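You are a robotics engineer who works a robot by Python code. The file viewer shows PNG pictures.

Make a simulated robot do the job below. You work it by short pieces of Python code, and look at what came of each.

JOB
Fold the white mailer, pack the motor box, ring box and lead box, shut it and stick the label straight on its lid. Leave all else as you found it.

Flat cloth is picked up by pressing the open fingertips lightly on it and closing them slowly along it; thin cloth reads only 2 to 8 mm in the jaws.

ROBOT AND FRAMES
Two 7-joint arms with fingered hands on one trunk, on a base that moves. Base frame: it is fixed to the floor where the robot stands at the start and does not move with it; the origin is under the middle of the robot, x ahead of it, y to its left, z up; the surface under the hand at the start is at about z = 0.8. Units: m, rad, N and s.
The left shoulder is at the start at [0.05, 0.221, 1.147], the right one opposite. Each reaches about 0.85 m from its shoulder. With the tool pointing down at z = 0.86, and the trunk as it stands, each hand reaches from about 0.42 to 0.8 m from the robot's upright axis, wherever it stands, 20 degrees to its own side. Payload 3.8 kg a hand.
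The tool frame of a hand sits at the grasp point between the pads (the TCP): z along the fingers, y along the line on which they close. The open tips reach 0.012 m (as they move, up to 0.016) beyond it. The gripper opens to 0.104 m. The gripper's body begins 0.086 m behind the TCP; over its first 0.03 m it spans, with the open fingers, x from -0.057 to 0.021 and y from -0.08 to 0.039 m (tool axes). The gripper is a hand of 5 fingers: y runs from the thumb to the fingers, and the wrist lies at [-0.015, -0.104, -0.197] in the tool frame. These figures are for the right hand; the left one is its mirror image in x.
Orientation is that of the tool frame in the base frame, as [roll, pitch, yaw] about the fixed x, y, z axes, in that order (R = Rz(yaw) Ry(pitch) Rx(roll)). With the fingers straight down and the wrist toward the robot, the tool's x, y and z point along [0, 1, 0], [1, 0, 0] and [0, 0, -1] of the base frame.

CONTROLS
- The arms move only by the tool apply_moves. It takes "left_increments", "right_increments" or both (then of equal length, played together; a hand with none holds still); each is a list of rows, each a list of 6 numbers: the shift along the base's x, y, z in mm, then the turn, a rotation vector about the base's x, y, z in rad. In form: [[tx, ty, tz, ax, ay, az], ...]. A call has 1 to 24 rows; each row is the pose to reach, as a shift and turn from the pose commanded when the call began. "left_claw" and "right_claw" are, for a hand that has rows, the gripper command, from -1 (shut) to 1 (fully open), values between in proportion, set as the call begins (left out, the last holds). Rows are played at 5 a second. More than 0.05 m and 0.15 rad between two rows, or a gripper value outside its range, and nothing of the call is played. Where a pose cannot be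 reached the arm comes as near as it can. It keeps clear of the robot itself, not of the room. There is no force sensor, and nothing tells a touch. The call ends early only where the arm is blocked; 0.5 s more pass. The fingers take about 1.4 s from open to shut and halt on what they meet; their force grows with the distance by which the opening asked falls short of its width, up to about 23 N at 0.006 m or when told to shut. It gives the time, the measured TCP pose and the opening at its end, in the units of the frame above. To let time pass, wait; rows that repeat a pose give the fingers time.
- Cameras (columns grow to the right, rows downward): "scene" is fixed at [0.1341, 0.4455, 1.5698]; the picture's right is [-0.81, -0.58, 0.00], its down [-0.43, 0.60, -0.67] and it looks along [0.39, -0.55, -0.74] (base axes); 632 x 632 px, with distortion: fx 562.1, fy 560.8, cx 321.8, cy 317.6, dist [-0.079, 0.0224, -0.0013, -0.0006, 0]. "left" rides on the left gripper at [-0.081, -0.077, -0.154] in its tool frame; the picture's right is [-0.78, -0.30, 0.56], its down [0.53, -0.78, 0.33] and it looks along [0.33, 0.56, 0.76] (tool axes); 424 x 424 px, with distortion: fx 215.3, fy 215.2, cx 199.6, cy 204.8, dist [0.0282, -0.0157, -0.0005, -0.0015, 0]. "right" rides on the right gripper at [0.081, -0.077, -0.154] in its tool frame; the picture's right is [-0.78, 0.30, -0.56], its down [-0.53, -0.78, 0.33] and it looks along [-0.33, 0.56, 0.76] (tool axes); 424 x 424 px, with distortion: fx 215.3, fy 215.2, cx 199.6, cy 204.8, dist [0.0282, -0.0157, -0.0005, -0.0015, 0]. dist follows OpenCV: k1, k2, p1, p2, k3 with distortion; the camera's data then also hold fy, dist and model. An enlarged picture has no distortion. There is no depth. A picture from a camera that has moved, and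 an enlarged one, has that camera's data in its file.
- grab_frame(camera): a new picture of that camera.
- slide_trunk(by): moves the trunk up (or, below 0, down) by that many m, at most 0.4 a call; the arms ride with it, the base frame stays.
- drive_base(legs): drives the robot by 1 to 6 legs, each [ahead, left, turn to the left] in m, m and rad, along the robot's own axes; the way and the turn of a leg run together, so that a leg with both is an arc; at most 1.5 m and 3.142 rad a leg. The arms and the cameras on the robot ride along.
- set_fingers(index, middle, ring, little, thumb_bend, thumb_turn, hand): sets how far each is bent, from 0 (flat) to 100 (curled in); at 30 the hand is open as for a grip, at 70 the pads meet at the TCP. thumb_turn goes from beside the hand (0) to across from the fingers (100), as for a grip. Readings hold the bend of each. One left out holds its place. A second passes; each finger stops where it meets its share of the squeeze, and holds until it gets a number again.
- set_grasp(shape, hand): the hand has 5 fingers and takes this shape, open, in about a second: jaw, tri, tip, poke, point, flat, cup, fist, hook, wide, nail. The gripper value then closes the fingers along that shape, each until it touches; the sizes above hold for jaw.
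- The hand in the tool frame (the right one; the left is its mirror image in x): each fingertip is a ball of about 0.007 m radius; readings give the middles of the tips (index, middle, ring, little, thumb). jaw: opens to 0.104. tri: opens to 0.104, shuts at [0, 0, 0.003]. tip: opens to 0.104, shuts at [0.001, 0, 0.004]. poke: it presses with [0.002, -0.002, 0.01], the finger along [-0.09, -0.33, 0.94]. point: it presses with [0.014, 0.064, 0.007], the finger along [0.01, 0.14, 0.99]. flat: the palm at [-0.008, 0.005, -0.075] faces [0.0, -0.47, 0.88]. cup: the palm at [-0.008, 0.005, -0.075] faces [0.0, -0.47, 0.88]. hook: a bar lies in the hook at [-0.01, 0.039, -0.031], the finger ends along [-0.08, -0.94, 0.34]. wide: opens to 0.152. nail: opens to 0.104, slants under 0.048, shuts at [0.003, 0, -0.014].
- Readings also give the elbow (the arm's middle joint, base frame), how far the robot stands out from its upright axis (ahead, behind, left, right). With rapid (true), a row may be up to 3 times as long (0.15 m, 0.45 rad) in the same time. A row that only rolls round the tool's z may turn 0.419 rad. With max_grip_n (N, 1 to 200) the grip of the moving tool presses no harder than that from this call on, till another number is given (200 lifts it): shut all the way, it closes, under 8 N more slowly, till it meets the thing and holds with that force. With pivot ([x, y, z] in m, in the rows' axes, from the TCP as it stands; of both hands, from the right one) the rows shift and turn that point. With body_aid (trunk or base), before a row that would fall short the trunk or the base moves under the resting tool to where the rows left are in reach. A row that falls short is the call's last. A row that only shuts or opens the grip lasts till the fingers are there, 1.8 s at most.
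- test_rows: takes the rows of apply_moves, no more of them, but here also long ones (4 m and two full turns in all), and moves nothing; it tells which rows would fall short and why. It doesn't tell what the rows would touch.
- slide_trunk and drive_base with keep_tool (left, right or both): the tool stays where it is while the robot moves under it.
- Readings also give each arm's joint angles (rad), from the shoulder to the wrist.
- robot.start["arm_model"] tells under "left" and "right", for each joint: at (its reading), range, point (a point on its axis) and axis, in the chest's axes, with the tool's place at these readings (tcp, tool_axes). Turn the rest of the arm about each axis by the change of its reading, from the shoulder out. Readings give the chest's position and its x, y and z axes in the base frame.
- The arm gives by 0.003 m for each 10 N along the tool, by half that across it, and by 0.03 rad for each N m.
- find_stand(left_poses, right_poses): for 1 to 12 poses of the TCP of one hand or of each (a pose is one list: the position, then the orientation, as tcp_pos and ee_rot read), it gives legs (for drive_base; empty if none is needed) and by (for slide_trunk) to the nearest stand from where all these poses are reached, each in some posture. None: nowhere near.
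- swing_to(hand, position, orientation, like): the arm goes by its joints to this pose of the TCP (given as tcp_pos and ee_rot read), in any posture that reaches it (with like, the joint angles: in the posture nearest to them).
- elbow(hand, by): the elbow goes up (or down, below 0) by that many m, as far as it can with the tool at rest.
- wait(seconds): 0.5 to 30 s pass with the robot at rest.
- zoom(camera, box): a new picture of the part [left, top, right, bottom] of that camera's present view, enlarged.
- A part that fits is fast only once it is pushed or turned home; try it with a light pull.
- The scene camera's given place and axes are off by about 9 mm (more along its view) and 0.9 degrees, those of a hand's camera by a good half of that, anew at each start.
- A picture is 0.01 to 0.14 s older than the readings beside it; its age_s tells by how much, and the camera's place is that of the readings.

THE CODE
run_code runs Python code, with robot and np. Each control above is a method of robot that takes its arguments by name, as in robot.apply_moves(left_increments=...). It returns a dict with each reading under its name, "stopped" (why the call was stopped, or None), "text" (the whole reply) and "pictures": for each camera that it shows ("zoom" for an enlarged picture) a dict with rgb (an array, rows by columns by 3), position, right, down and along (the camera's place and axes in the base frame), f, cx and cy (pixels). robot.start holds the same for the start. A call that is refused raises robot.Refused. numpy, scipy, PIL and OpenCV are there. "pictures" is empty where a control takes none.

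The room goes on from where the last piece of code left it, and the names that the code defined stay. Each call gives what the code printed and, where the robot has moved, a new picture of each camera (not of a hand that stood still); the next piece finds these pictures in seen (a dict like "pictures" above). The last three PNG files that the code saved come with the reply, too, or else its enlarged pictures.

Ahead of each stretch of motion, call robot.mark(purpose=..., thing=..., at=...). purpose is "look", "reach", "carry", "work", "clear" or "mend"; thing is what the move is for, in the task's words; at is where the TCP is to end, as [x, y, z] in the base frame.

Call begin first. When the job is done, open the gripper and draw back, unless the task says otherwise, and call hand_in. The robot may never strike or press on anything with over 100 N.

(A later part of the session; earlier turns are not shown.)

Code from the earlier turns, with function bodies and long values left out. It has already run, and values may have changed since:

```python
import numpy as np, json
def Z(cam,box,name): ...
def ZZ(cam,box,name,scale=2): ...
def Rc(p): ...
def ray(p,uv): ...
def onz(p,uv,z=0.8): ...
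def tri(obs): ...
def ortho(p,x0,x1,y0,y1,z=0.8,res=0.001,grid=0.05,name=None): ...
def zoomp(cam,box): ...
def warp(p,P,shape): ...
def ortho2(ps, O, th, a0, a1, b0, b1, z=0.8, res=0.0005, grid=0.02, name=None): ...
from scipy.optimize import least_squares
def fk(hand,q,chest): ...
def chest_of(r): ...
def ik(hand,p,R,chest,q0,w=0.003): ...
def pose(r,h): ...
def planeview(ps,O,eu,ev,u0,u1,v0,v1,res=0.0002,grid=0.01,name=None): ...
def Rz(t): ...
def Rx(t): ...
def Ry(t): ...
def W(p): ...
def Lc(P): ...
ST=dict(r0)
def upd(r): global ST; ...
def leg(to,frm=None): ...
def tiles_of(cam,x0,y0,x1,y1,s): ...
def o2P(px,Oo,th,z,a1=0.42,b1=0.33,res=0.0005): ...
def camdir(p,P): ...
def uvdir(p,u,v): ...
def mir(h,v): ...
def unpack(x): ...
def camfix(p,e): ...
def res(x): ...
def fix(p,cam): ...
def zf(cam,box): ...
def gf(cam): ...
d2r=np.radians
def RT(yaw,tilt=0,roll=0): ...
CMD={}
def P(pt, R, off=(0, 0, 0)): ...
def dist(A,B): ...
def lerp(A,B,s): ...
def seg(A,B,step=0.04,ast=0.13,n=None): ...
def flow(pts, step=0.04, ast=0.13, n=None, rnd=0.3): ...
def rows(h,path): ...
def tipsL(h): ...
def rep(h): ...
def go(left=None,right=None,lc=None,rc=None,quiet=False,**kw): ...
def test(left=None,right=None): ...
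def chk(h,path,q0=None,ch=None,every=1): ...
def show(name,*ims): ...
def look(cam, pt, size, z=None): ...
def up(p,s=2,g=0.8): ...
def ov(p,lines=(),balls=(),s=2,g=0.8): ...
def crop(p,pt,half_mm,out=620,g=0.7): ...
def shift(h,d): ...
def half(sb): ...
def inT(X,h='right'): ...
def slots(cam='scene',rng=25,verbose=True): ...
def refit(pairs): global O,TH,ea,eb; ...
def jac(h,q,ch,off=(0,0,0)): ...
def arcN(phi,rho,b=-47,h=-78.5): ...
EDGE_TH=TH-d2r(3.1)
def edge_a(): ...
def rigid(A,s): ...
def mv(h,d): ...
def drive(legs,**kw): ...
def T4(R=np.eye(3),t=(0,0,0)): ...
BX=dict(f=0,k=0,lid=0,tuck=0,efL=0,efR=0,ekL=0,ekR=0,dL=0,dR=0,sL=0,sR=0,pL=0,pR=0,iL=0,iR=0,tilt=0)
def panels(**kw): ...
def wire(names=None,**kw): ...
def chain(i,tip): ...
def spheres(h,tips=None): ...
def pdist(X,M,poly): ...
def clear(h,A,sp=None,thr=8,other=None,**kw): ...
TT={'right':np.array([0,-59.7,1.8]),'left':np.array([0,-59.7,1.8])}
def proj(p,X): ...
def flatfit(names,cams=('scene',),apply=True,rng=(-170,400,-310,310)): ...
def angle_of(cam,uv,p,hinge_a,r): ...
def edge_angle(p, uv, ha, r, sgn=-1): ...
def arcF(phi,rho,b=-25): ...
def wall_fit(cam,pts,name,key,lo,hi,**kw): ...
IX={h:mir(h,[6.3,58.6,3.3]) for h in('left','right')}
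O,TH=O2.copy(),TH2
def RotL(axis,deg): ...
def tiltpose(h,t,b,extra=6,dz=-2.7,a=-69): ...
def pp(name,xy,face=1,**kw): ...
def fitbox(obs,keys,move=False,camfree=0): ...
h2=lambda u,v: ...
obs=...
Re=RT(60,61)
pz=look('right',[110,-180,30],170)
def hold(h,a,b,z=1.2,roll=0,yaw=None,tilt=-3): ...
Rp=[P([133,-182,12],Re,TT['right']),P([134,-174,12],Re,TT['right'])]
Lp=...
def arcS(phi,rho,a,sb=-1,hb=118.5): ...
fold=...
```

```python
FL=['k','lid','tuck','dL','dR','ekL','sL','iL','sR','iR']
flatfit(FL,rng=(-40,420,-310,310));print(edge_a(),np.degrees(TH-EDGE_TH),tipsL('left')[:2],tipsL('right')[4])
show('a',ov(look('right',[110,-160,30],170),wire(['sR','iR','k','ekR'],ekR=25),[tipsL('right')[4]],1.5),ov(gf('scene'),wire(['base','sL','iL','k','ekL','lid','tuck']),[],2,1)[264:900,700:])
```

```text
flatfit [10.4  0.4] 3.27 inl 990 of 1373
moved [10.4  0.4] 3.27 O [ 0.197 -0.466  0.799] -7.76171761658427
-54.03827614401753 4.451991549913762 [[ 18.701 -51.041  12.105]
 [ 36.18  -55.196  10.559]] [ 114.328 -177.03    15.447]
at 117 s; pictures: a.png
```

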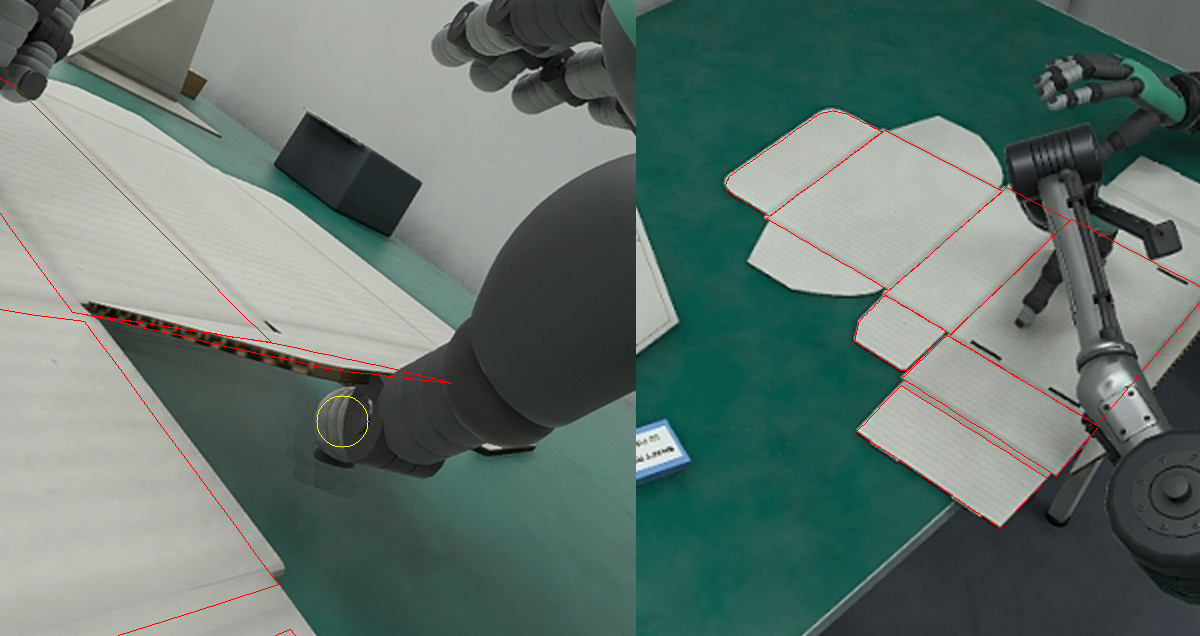

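```python
Re=CMD['right'][1]
fold=[P(arcS(f,r,a),Re,TT['right']) for f,r,a in((22,59,115),(45,58,116),(70,58,117),(95,58,117),(114,58,117),(127,58,117))]
print([clear('right',A,ekR=t,other=(pose(ST,'left'),None)) for A,t in zip(fold,(45,55,80,105,125,138))])
go(None,fold);p1=look('right',[110,-100,30],200);print(tipsL('right')[4])
go(None,[P(arcS(f,r,117),Re,TT['right']) for f,r in((110,60),(85,62),(60,66),(45,74))])
flatfit(FL,rng=(-40,420,-310,310));print(edge_a(),np.degrees(TH-EDGE_TH))
p2=look('right',[110,-130,40],170)
show('a',ov(p1,wire(['k','ekR'],ekR=137),[],1.5),ov(p2,wire(['k','ekR'],ekR=70)+wire(['ekR'],ekR=60),[],1.5))
```

```text
[[], ['ekR:thumbT -5'], ['ekR:thumbT -3'], ['ekR:thumbT -1'], ['ekR:thumbT 1'], ['ekR:thumbT 2']]
TEXT ["right joints allow a turn about the tool's z of: [4.189, -4.363]"]
right tcp [131.4 -60.4 100.9] err [-0.6  0.3  0. ] rot [ 1. -3. -4.] w 0.0908 bend [32.0, 30.0, 30.0, 31.0, 38.0, 97.0] q [0.836, 0.579, -0.88, 1.255, -0.302, 0.66, 1.182]
[116.604 -80.438  52.047]
TEXT ["right joints allow a turn about the tool's z of: [4.014, -4.538]"]
right tcp [ 132.9 -147.7  107. ] err [0.9 0.2 0.1] rot [ 2. -2. -5.] w 0.0946 bend [32.0, 30.0, 30.0, 31.0, 35.0, 97.0] q [0.855, 0.693, -0.841, 1.162, -0.264, 0.843, 1.22]
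flatfit [0.2 0.2] 0.07 inl 969 of 1398
moved [0.2 0.2] 0.07 O [ 0.197 -0.466  0.799] -7.690251595531195
-54.26309520683274 4.523457570966837
at 125 s; pictures: scene, right, a.png
```

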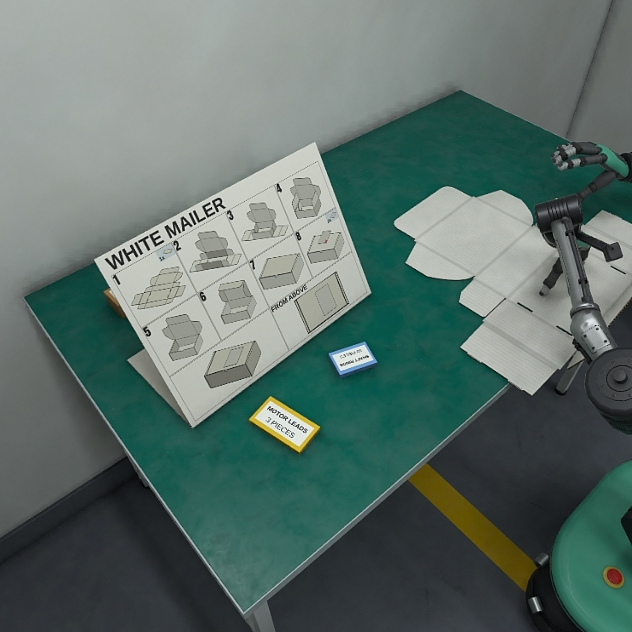

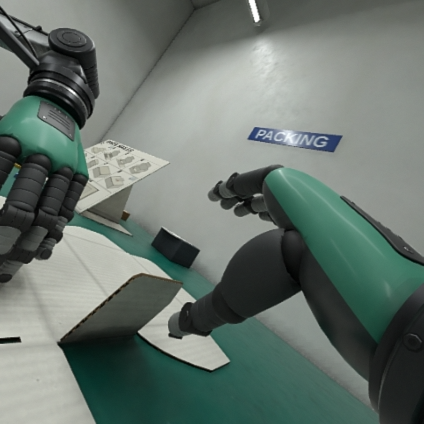

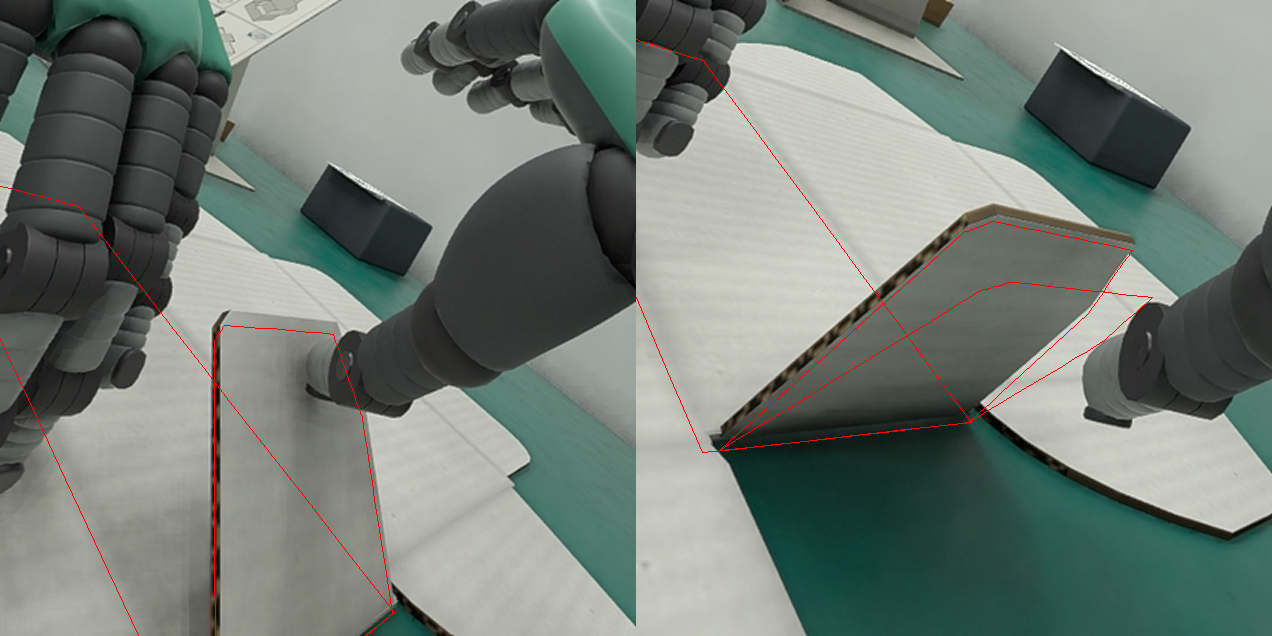

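```python
BX['ekR']=70
Re=RT(60,61);Rq=RT(70,61)
hl=hold('left',19,-48,1.0);lift=hold('left',19,-48,14)
Rp=flow([CMD['right'],P([104,-225,40],Re,TT['right']),P([92,-248,17],Re,TT['right'])],n=4)+[P([a,-250,z],Re,TT['right']) for a,z in((88,10.5),(80,10.2),(68,10.2),(57,10.2),(53,10.2),(54,18))]
Rp+=flow([Rp[-1],P([-40,-245,45],Rq,TT['right']),P([-118,-225,32],Rq,TT['right']),P([-128,-185,26],Rq,TT['right'])],n=7)
lift=mv('left',[0,0,13.5])
Lp=[CMD['left']]*2+[mv('left',[0,0,7])]+[lift]*7+[lerp(lift,mv('left',[-10,0,13.5]),.7),mv('left',[-10,0,10]),mv('left',[-10,0,4]),mv('left',[-10,0,0])]
print([(i,c) for i,B in enumerate(Rp) for c in[clear('right',B)] if c]);chk('right',Rp,every=5);test(Lp+Lp[-1:]*3,Rp)
robot.mark(purpose='carry',thing='white mailer',at=Rp[8][0].tolist())
go(Lp[:10],Rp[:10],quiet=True)
robot.mark(purpose='reach',thing='white mailer',at=Rp[-1][0].tolist())
go(Lp[10:],Rp[10:])
O=W([-9,0,0]);TH-=d2r(4.3);ea,eb,_=Rz(TH).T
flatfit(FL,rng=(-40,420,-310,310));print(edge_a(),np.degrees(TH-EDGE_TH),tipsL('left')[:2],tipsL('right')[4])
show('a',ov(gf('right'),wire(['f','efR','sR','iR','ekR']),[],1.5),ov(gf('scene'),wire(['base','sL','iL','k','ekL','lid','tuck']),[],2,1)[264:900,700:])
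```

```text
[(4, ['iR:thumb2 6', 'table:thumbT 2']), (5, ['iR:thumbT 0', 'table:thumbT 2']), (6, ['iR:thumbT -1', 'table:thumbT 2']), (7, ['iR:thumbT -1', 'table:thumbT 2']), (8, ['iR:thumbT -1', 'table:thumbT 2']), (9, ['iR:thumbT 6'])]
0 [ 0.86  0.71 -0.84  1.1  -0.26  0.94  1.22] e0.0 elb [-299. -384.  184.] wr [  20. -367.  106.]
5 [ 0.82  0.75 -0.82  0.96 -0.24  1.16  1.17] e0.0 elb [-312. -392.  181.] wr [  -5. -427.   68.]
10 [ 0.66  0.93 -0.78  1.26 -0.17  1.1   1.16] e0.0 elb [-361. -428.  192.] wr [ -50. -430.   84.]
15 [ 0.25  1.31 -0.72  1.79  0.09  1.06  0.88] e0.0 elb [-446. -476.  257.] wr [-173. -404.   88.]
16 [ 0.24  1.29 -0.73  1.86  0.08  0.97  0.84] e0.0 elb [-447. -474.  250.] wr [-181. -374.   83.]
every row is in reach
left fingertips at the last pose, as now bent (base frame): [[0.201, -0.515, 0.802], [0.218, -0.52, 0.801], [0.234, -0.524, 0.805], [0.249, -0.525, 0.824], [0.228, -0.401, 0.81]]
right fingertips at the last pose, as now bent (base frame): [[0.067, -0.577, 0.928], [0.083, -0.584, 0.93], [0.095, -0.595, 0.93], [0.101, -0.618, 0.938], [0.045, -0.632, 0.825]]
TEXT ["left joints allow a turn about the tool's z of: [1.571, -2.269]", "right joints allow a turn about the tool's z of: [4.189, -6.283]"]
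TEXT ["left joints allow a turn about the tool's z of: [2.094, -2.269]", "right joints allow a turn about the tool's z of: [1.92, -3.84]"]
left tcp [20.4  7.7 16.9] err [ 0.1 -1.2  9.5] rot [-33. -11.  -1.] w 0.0964 bend [31.0, 30.0, 30.0, 30.0, 35.0, 97.0] q [0.988, 0.473, -0.937, 1.503, 1.351, -1.279, -0.812]
right tcp [-119.6 -158.9   77.8] err [-1.   0.3 -1.3] rot [ 4. -3. -4.] w 0.0947 bend [32.0, 30.0, 30.0, 31.0, 35.0, 97.0] q [0.19, 1.272, -0.684, 1.852, 0.059, 0.979, 0.852]
flatfit [0.5 4.5] 0.6 inl 934 of 1282
moved [0.5 4.5] 0.6 O [ 0.189 -0.46   0.799] -11.385340872451376
-45.73653636709678 0.8283682940466565 [[ 22.369 -52.124  12.898]
 [ 39.706 -54.086  11.083]] [-109.066 -196.689   24.467]
at 136 s; pictures: scene, right, left, a.png
```

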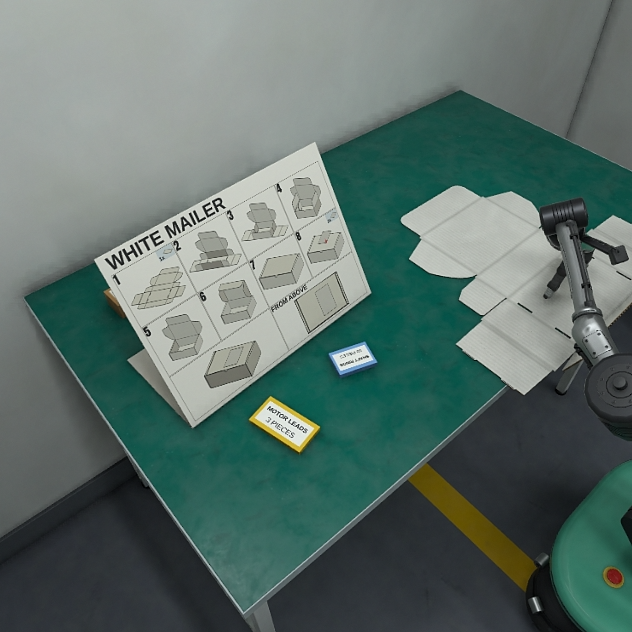

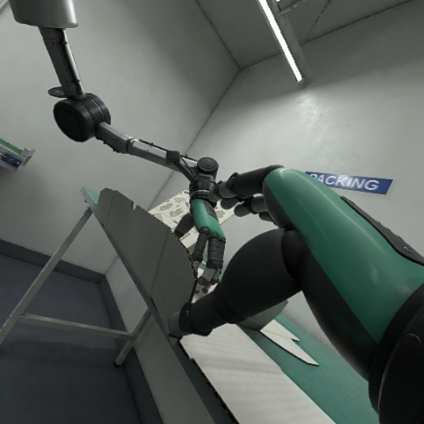

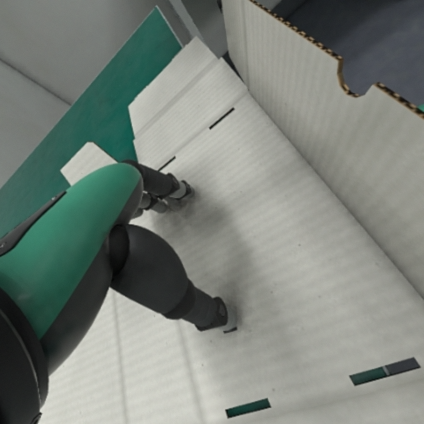

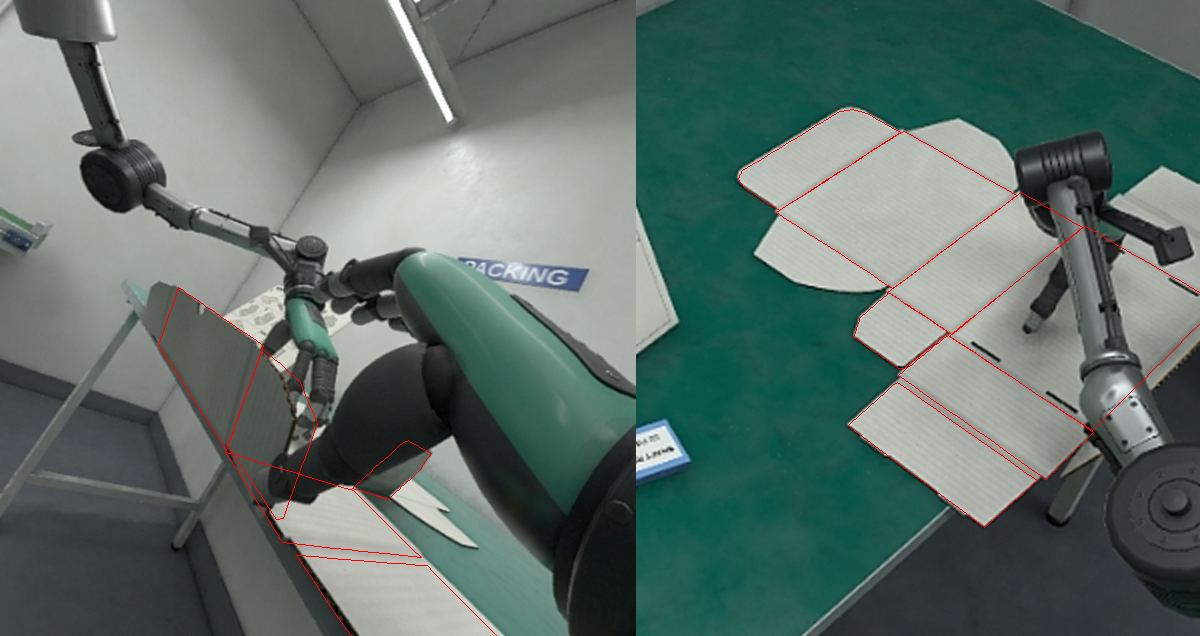

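```python
p1=look('right',[-88,-160,35],130);p2=look('left',[-88,-150,35],150)
show('a',ov(p1,wire(['f','efR','sR']),[tipsL('right')[4]],1.5),ov(p2,wire(['f','efR','sR']),[tipsL('right')[4]],1.5))
show('b',ov(look('scene',[-60,150,40],200),wire(['f','efL','sL']),[],1.5))
```

```text
at 139 s; pictures: a.png, b.png
```

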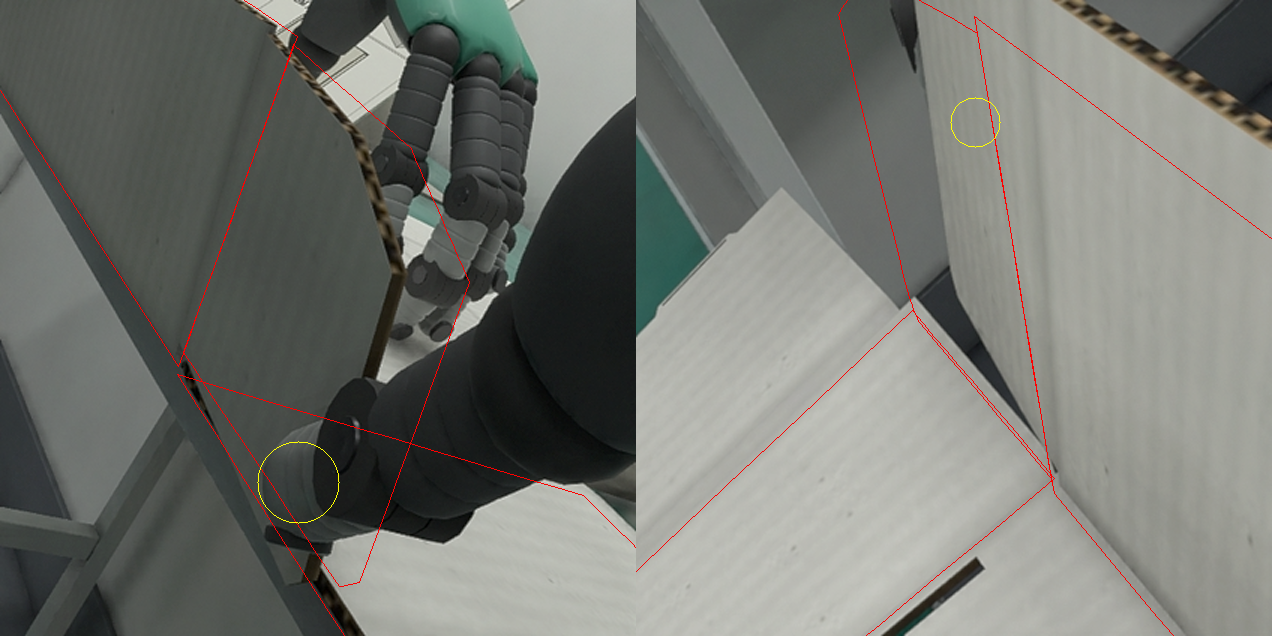

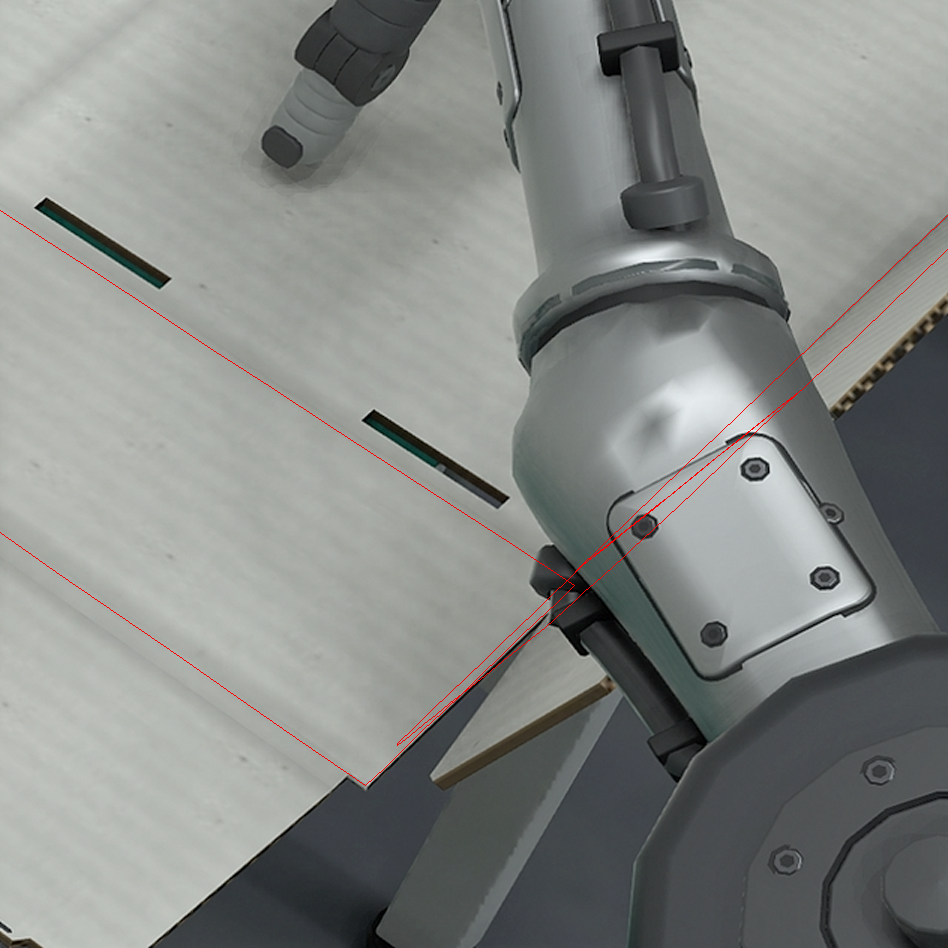

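```python
ps=look('scene',[-60,150,40],200);h15=lambda u,v:((u+.5)/1.5-.5,(v+.5)/1.5-.5)
x=fitbox([(ps,h15(437,782),'efL',(74,7.5),0),(ps,h15(612,683),'efL',(74,60.7),0),(p1,h15(398,272),'efR',(74,-60.7),0),(p1,h15(366,140),'efR',(49,-73.2),0),(p1,h15(272,28),'f',(78.5,118.5),0)],['f','efL','efR'])
BX.update(f=x[0],efL=x[1],efR=x[2])
def earF(psi,rho,h,sb=-1,f=None):
    f=d2r(BX['f'] if f is None else f);w=np.array([-np.cos(f),0,np.sin(f)]);n=np.array([np.sin(f),0,np.cos(f)])
    return np.array([-78.5,sb*118.5,1.45])+h*w+rho*(np.cos(d2r(psi))*np.array([0,sb,0])+np.sin(d2r(psi))*n)
Rq=RT(74,61);print(tipsL('right')[4],[clear('right',CMD['right'])])
ang=((-22,62,27),(-8,60,27),(15,59,27),(40,58,27),(65,58,27),(90,58,27),(112,58,27),(130,58,27))
fold=[P(earF(p,r,h),Rq,TT['right']) for p,r,h in ang];print(np.array([earF(*a) for a in ang]).round())
print([clear('right',A,efR=a[0]+10,other=(pose(ST,'left'),None)) for A,a in zip(fold,ang)]);test(None,fold)
```

```text
{'f': 70.7, 'efL': -8.1, 'efR': -6.9} res [0.7 1.2 1.5 1.3 0.9]
[-109.066 -196.689   24.467] [['efR:thumbT 3']]
[[-109. -176.   19.]
 [ -95. -178.   24.]
 [ -73. -175.   32.]
 [ -52. -163.   39.]
 [ -38. -143.   44.]
 [ -33. -118.   46.]
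 [ -37.  -97.   45.]
 [ -46.  -81.   42.]]
[['efR:thumb2 -1'], ['efR:thumbT 1'], ['efR:thumbT 1'], ['efR:thumbT 1'], ['efR:thumbT 1'], ['efR:thumbT 0'], ['efR:thumbT 0'], ['efR:thumbT -0']]
every row is in reach
right fingertips at the last pose, as now bent (base frame): [[0.15, -0.476, 0.943], [0.166, -0.483, 0.945], [0.178, -0.493, 0.946], [0.184, -0.516, 0.953], [0.128, -0.531, 0.841]]
at 142 s; pictures: scene, 433_zoom.png
```

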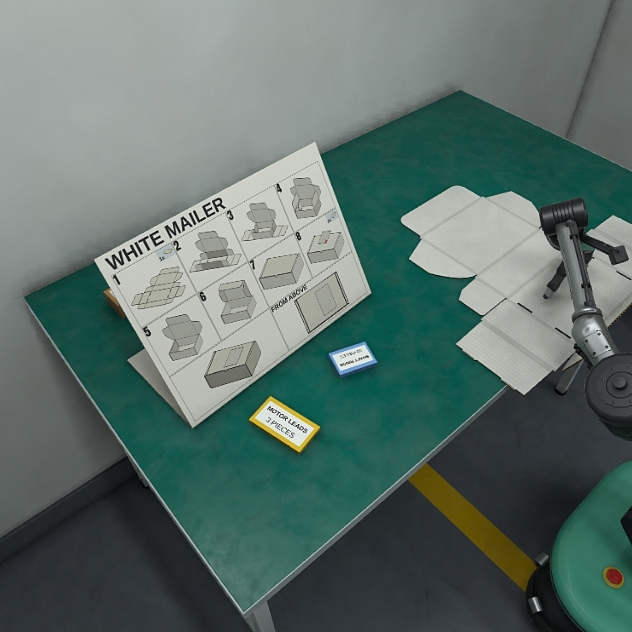

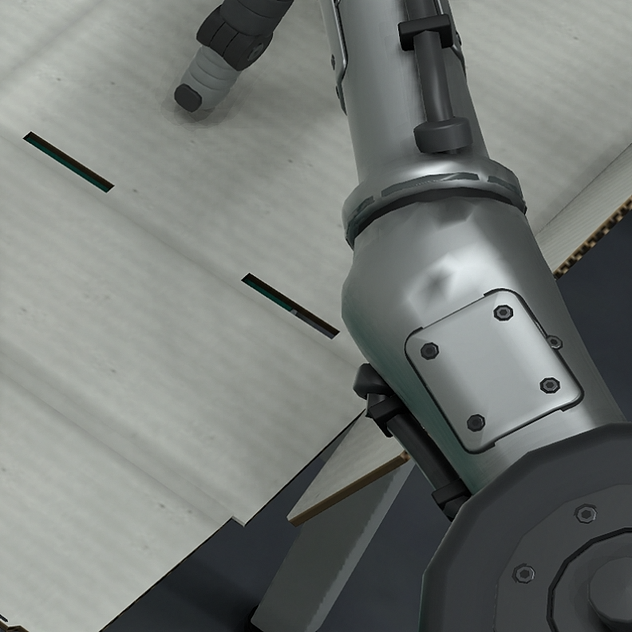

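```python
robot.mark(purpose='work',thing='white mailer',at=fold[-1][0].tolist())
go(None,[lerp(CMD['right'],fold[0],.6)]+fold);p1=gf('left');print(tipsL('right')[4])
Rs=RT(45,70)
back=[P(earF(p,r,27),Rq,TT['right']) for p,r in((110,60),(85,62),(58,68))]
back+=flow([back[-1],P([-85,-215,28],RT(60,66),TT['right']),P([-108,-262,-8],Rs,TT['right']),P([-88,-262,-26],Rs,TT['right'])],n=6)
BX['efR']=68;print([(i,c) for i,B in enumerate(back) for c in[clear('right',B)] if c]);test(None,back)
robot.mark(purpose='reach',thing='white mailer',at=back[-1][0].tolist())
go(None,back)
flatfit(FL,rng=(-40,420,-310,310));print(edge_a(),np.degrees(TH-EDGE_TH),tipsL('right')[4])
show('a',ov(p1,wire(['f','efR'],efR=135),[],1.5),ov(gf('left'),wire(['f','efR','sR','iR']),[],1.5));show('b',ov(gf('right'),wire(['f','efR','sR','iR']),[],1.5))
```

```text
TEXT ["right joints allow a turn about the tool's z of: [3.665, -4.363]"]
right tcp [-35.6 -53.9  94.9] err [2.3 1.  0.2] rot [ 2. -2. -9.] w 0.0911 bend [32.0, 30.0, 30.0, 31.0, 38.0, 98.0] q [0.51, 0.939, -0.852, 1.819, -0.206, 0.688, 1.086]
[-41.577 -78.44   45.526]
[(0, ['efR:thumb1 -12']), (1, ['efR:thumb2 -10']), (2, ['efR:thumbT -1'])]
every row is in reach
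right fingertips at the last pose, as now bent (base frame): [[0.083, -0.671, 0.884], [0.092, -0.685, 0.885], [0.099, -0.7, 0.886], [0.092, -0.724, 0.89], [0.053, -0.698, 0.778]]
TEXT ["right joints allow a turn about the tool's z of: [2.094, -3.665]"]
right tcp [ -75.6 -248.2   31.4] err [-0.8  0.5  0.7] rot [-2. -7. -2.] w 0.0933 bend [32.0, 30.0, 30.0, 31.0, 36.0, 97.0] q [-0.236, 1.134, -0.415, 1.733, 0.447, 1.019, 0.367]
flatfit [ 0.1 -0.2] 0.01 inl 946 of 1294
moved [ 0.1 -0.2] 0.01 O [ 0.19  -0.46   0.799] -11.370886891837621
-45.8099800511792 0.8428222746604105 [ -89.177 -261.381  -24.587]
at 151 s; pictures: scene, right, a.png, b.png
```

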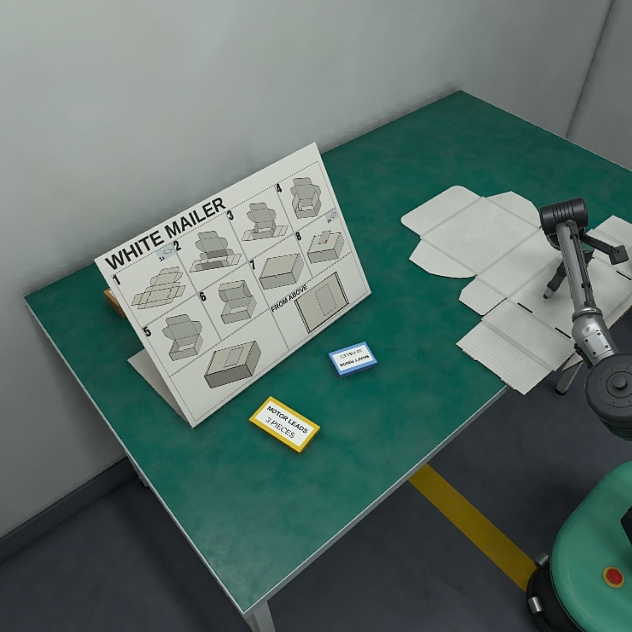

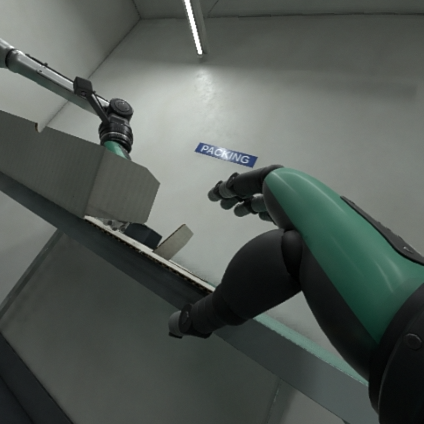

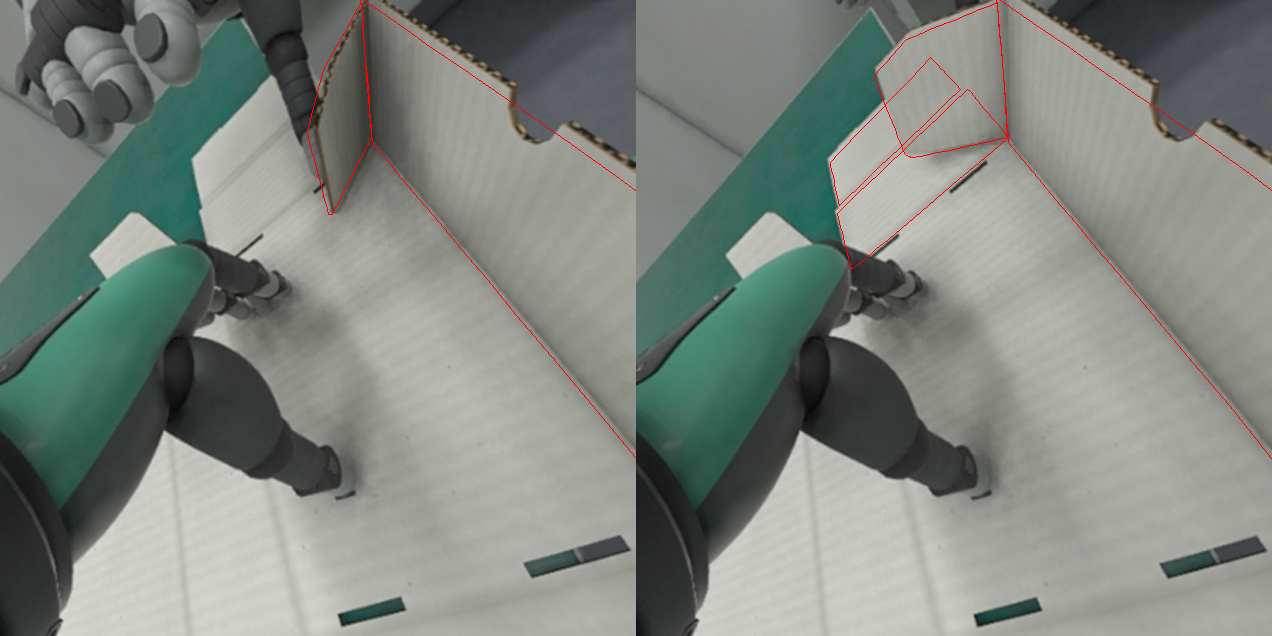

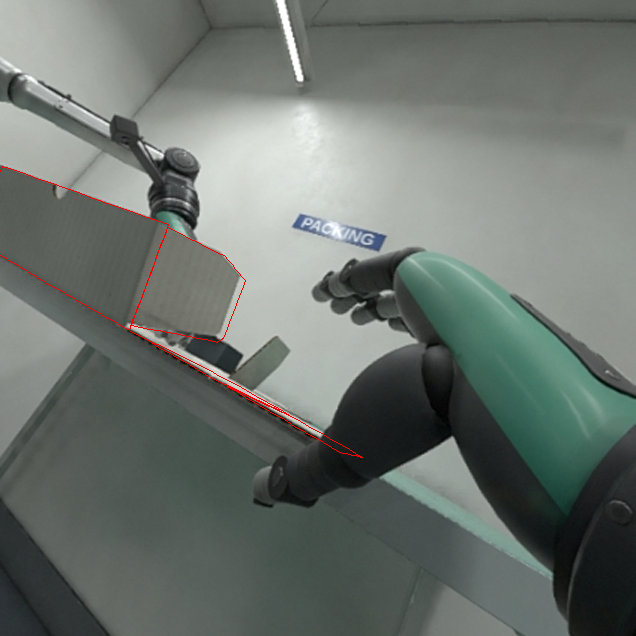

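```python
BX['efR']=70
ang=((-10,130,-72),(-8.5,130,-64),(-1,130,-63),(10,130,-62),(25,130,-58),(42,130,-50),(60,130,-38),(76,130,-27),(88,130,-20),(93,130,-18))
fold=[P(arcS(f,r,a,hb=122),Rs,TT['right']) for f,r,a in ang]
print([clear('right',A,sR=max(0,a[0]+5),other=(pose(ST,'left'),None),efR=90) for A,a in zip(fold,ang)]);test(None,fold)
robot.mark(purpose='work',thing='white mailer',at=fold[-1][0].tolist())
go(None,fold);p1=gf('left');p1s=look('scene',[0,-120,80],260)
back=[P(arcS(f,r,a,hb=122),Rs,TT['right']) for f,r,a in((78,130,-22),(60,132,-34),(43,134,-52),(32,136,-80))]
go(None,back)
FL=['k','lid','tuck','dL','dR','ekL','sL','iL'];flatfit(FL,rng=(-40,420,-200,310));print(edge_a(),np.degrees(TH-EDGE_TH),tipsL('right')[4])
show('a',ov(p1,wire(['f','efR','sR','iR'],sR=97,efR=95),[],1.5),ov(gf('left'),wire(['f','efR','sR','iR'],sR=50),[],1.5));show('b',ov(gf('right'),wire(['f','efR','sR','iR'],sR=50),[],1.5))
```

```text
[[], ['iR:thumb2 2'], ['iR:thumb2 -5'], ['iR:thumb2 -3'], ['iR:thumb1 -0'], ['iR:thumbT 1'], ['iR:thumbT 1'], ['iR:thumbT 1'], ['iR:thumbT 1'], ['iR:thumbT 2']]
every row is in reach
right fingertips at the last pose, as now bent (base frame): [[0.18, -0.541, 1.041], [0.19, -0.555, 1.043], [0.196, -0.57, 1.043], [0.19, -0.594, 1.047], [0.149, -0.569, 0.931]]
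TEXT ["right joints allow a turn about the tool's z of: [0.873, -4.189]"]
right tcp [  -5.  -101.8  189.7] err [-0.3  0.2  1.7] rot [-4. -3. -2.] w 0.091 bend [32.0, 30.0, 30.0, 31.0, 38.0, 98.0] q [0.115, 0.981, -0.429, 2.182, 0.583, 0.288, 0.264]
TEXT ["right joints allow a turn about the tool's z of: [1.047, -3.142]"]
right tcp [ -67.5 -224.6  131. ] err [-0.7 -0.5  0.8] rot [-2. -5. -2.] w 0.101 bend [32.0, 30.0, 30.0, 31.0, 30.0, 97.0] q [-0.609, 1.377, 0.003, 2.073, 0.745, 0.878, 0.232]
flatfit [ 0.4 -0.8] 0.26 inl 848 of 1167
moved [ 0.4 -0.8] 0.26 O [ 0.19  -0.461  0.799] -11.106199569340871
-46.180767856756916 1.1075095971571614 [ -81.799 -236.907   73.841]
at 161 s; pictures: scene, right, a.png, b.png
```

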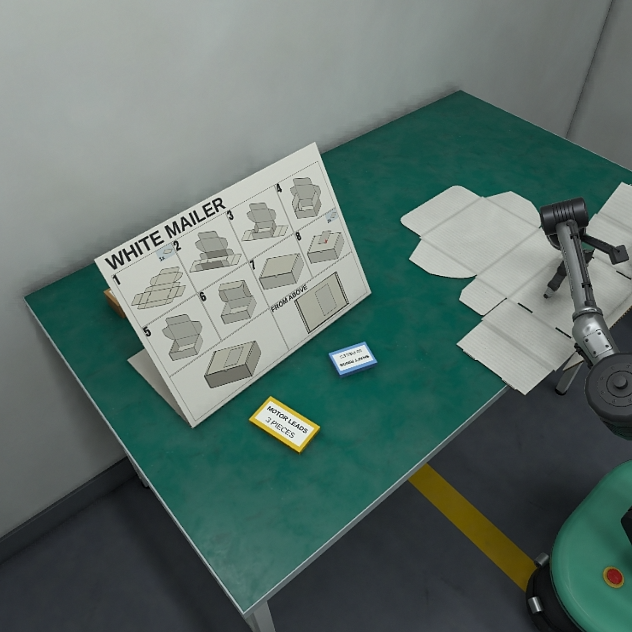

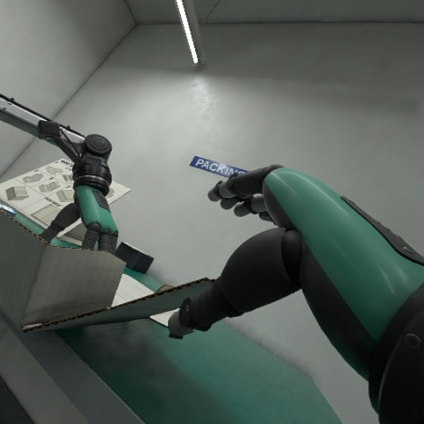

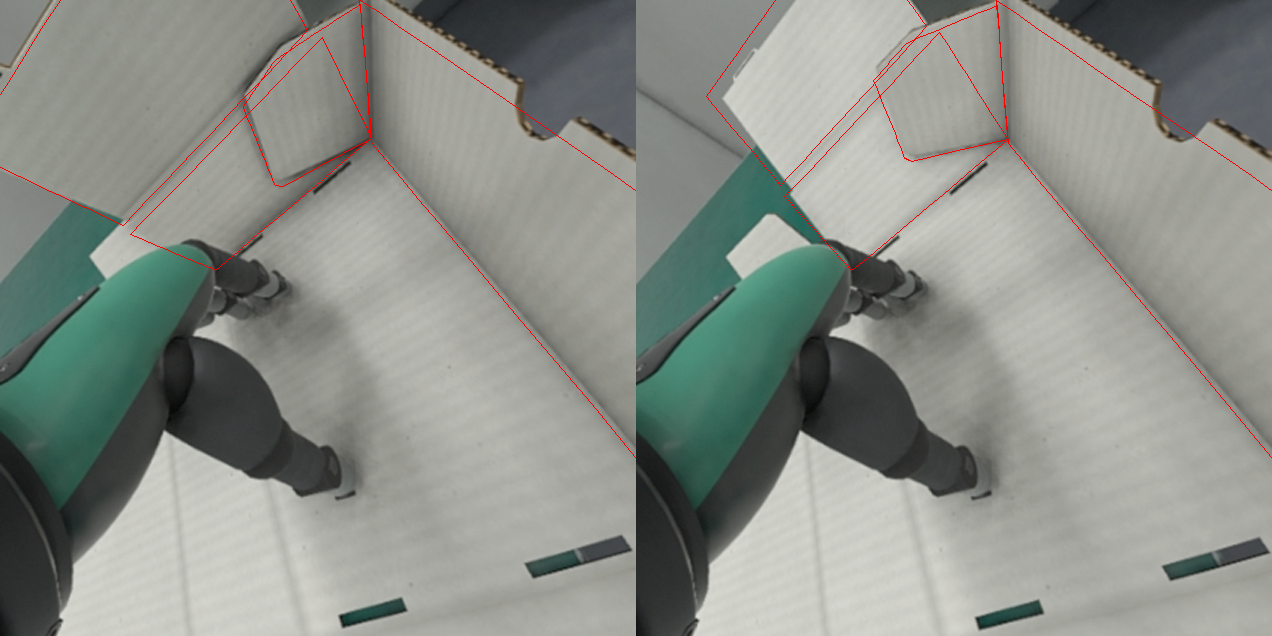

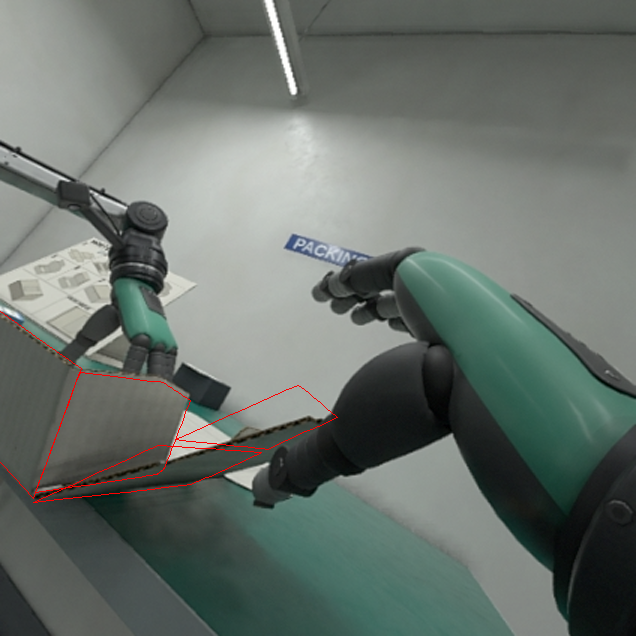

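```python
BX['sR']=44
RHo=RT(30,-3)
def holdR(z,tl=-3): return P([40,28,z],RT(30,tl),IX['right'])
print(Lc(holdR(11)[0]),Lc(holdR(11)[0]+RHo@TT['right']/1000))
Rp=flow([CMD['right'],P([-100,-225,100],RT(45,62),TT['right']),P([-55,-150,112],RT(38,30),TT['right']),P([-10,-30,75],RT(30,0)),holdR(22)],step=0.045,rnd=0.4)
Rp+=[holdR(8),holdR(1.0)]
Rl=RT(-60,61)
Lp=flow([CMD['left'],mv('left',[0,10,45]),P([40,130,95],RT(-75,20)),P([105,225,60],Rl,TT['left']),P([118,218,35],Rl,TT['left'])],n=len(Rp)-3,rnd=0.4)
Lp+=[Lp[-1]]*3
print(len(Rp),max(max(dist(a,b)[1] for a,b in zip(p,p[1:])) for p in(Lp,Rp)))
print([(i,c) for i,B in enumerate(Rp) for c in[clear('right',B,other=(Lp[i],None))] if c]);print([(i,c) for i,B in enumerate(Lp) for c in[clear('left',B)] if c])
chk('left',Lp,every=5);chk('right',Rp,every=3);test(Lp,Rp)
```

```text
[-7.38  -6.629 17.362] [-59.092 -36.486  18.689]
13 0.15095318854123188
[(11, ['base:middleT -2', 'table:middleT 1']), (12, ['base:indexT -8', 'table:middleT -6'])]
[]
0 [ 1.04  0.51 -0.92  1.54  1.38 -1.36 -0.78] e0.0 elb [-201.  331.  196.] wr [ 44. 118. 252.]
5 [ 0.55  0.79 -0.33  1.6   1.92 -1.05 -1.16] e0.0 elb [-308.  413.  165.] wr [ 12. 344. 206.]
10 [ 0.55  0.49 -0.09  1.14  2.22 -1.16 -1.65] e0.0 elb [-291.  348.  123.] wr [ 33. 395.  92.]
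12 [ 0.55  0.49 -0.09  1.14  2.22 -1.16 -1.65] e0.0 elb [-291.  348.  123.] wr [ 33. 395.  92.]
0 [-0.86  1.29  0.36  2.24  0.62  0.6   0.37] e0.1 elb [-487. -509.  286.] wr [-222. -371.  147.]
3 [-0.16  1.26 -0.08  2.39  0.74 -0.18  0.36] e0.1 elb [-440. -505.  253.] wr [-186. -296.  227.]
6 [ 0.51  0.82 -0.57  2.3   0.66 -1.02  0.37] e0.0 elb [-339. -432.  161.] wr [-138. -195.  270.]
9 [ 0.77  0.47 -0.83  2.03  0.55 -1.45  0.47] e0.0 elb [-263. -344.  141.] wr [-91. -92. 266.]
12 [ 0.73  0.41 -0.92  1.89  0.47 -1.36  0.47] e0.0 elb [-268. -325.  128.] wr [-81. -67. 210.]
every row is in reach
left fingertips at the last pose, as now bent (base frame): [[0.36, -0.327, 0.937], [0.377, -0.323, 0.938], [0.392, -0.315, 0.941], [0.4, -0.293, 0.948], [0.346, -0.27, 0.836]]
right fingertips at the last pose, as now bent (base frame): [[0.234, -0.441, 0.801], [0.241, -0.457, 0.801], [0.246, -0.472, 0.804], [0.25, -0.488, 0.823], [0.124, -0.485, 0.808]]
at 163 s; pictures: scene
```

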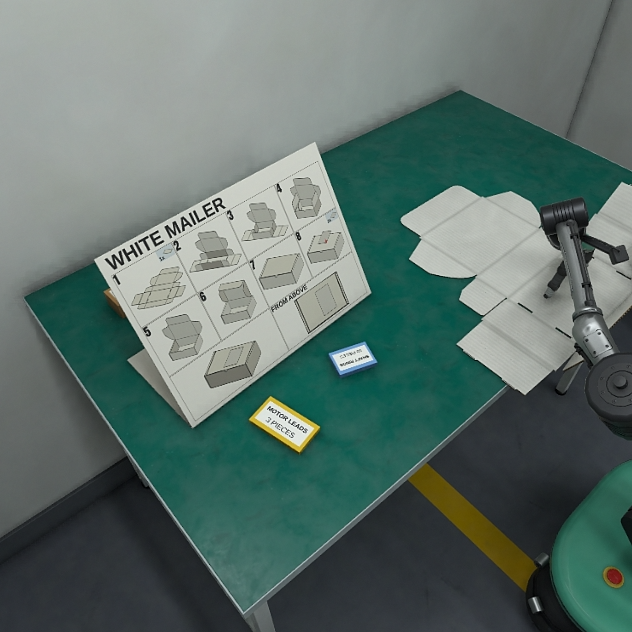

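```python
def rock(t,dz,tl=1.5,b=-36):
    e=edge_a()+b*np.tan(TH-EDGE_TH);v=Ry(-d2r(t))@np.array([-70-e,0,11.5])+[e,b,dz]
    return P(v,RotL([0,1,0],-t)@RT(30,tl),TT['right'])
Rp=flow([CMD['right'],P([-100,-225,100],RT(45,62),TT['right']),P([-55,-150,112],RT(38,30),TT['right']),P([-14,-30,80],RT(30,2)),rock(0,10)],step=0.045,rnd=0.4)
Rp+=[rock(1,1),rock(6,-2.3),rock(11,-2.3),rock(15,-2.3)]
Lp=flow([CMD['left'],mv('left',[0,10,45]),P([40,130,95],RT(-75,20)),P([105,228,60],Rl,TT['left']),P([118,222,25],Rl,TT['left'])],n=len(Rp)-2,rnd=0.4)
Lp+=[P([124,213,14],Rl,TT['left']),P([126,208,12],Rl,TT['left'])]
print(len(Rp),max(max(dist(a,b)[1] for a,b in zip(p,p[1:])) for p in(Lp,Rp)))
print([(i,c) for i,B in enumerate(Rp[:-3]) for c in[clear('right',B,other=(Lp[i],None))] if c],clear('right',Rp[-1],tilt=15),clear('left',Lp[-1],tilt=15))
later=flow([Lp[-1],P(arcS(127,58,117,1),Rl,TT['left']),P([-109,190,30],RT(-74,61),TT['left']),P(earF(130,58,27,1),RT(-74,61),TT['left']),P([-70,252,-22],RT(-45,70),TT['left']),P(arcS(93,130,-18,1,122),RT(-45,70),TT['left'])],step=0.08,ast=0.3)
chk('left',Lp+later,every=5)
robot.mark(purpose='reach',thing='white mailer',at=Lp[-1][0].tolist())
go(Lp,Rp);print(tipsL('right').round(1),tipsL('left')[4])
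pz=look('left',[110,180,30],170)
show('a',ov(pz,wire(['sL','iL','k','ekL'],tilt=15,k=-1.4),[tipsL('left')[4]],1.5),ov(gf('scene'),wire(['base','sL','iL','k','ekL','lid'],tilt=15,k=-1.4),[],2,1)[264:900,700:])
```

```text
15 0.12784442360033926
[(10, ['f:thumbT 4']), (11, ['base:thumbT 1', 'f:thumbT 1'])] ['base:thumbT -2', 'f:thumbT -0'] ['table:thumbT 3']
0 [ 1.03  0.49 -0.93  1.53  1.37 -1.35 -0.77] e0.0 elb [-201.  326.  193.] wr [ 43. 111. 245.]
5 [ 0.68  0.82 -0.49  1.66  1.78 -1.1  -0.99] e0.0 elb [-290.  417.  182.] wr [ 16. 305. 235.]
10 [ 0.46  0.6  -0.11  1.37  2.18 -1.08 -1.5 ] e0.0 elb [-315.  376.  128.] wr [ 14. 393. 135.]
15 [ 0.52  0.4  -0.18  1.26  2.15 -0.99 -1.63] e0.0 elb [-293.  320.  107.] wr [ 36. 311.  91.]
20 [-0.08  0.47  0.02  1.85  2.23 -1.02 -1.66] e0.0 elb [-449.  348.   88.] wr [-122.  318.   72.]
24 [-0.14  0.45  0.02  2.19  2.11 -0.49 -1.5 ] e0.1 elb [-463.  343.   87.] wr [-150.  269.  157.]
TEXT ["left joints allow a turn about the tool's z of: [1.396, -1.396]", "right joints allow a turn about the tool's z of: [1.571, -4.014]"]
left tcp [139.8 182.5  65.7] err [ 0.1 -1.8  0.6] rot [-3. -2.  3.] w 0.0962 bend [31.0, 30.0, 30.0, 30.0, 35.0, 97.0] q [0.579, 0.469, -0.14, 1.059, 2.248, -1.152, -1.723]
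right tcp [-22.5  -6.6  20.9] err [ 0.7 -0.4  1.5] rot [-3. -4.  1.] w 0.0951 bend [32.0, 30.0, 30.0, 31.0, 34.0, 98.0] q [0.534, 0.506, -0.948, 2.131, 0.061, -1.178, 0.553]
[[ 23.1  27.7  31.7]
 [ 33.5  14.   34.6]
 [ 39.4  -1.   39.9]
 [ 41.  -15.1  59.6]
 [-71.7 -36.2   4.6]] [125.141 206.655  12.053]
at 167 s; pictures: scene, right, left, a.png
```

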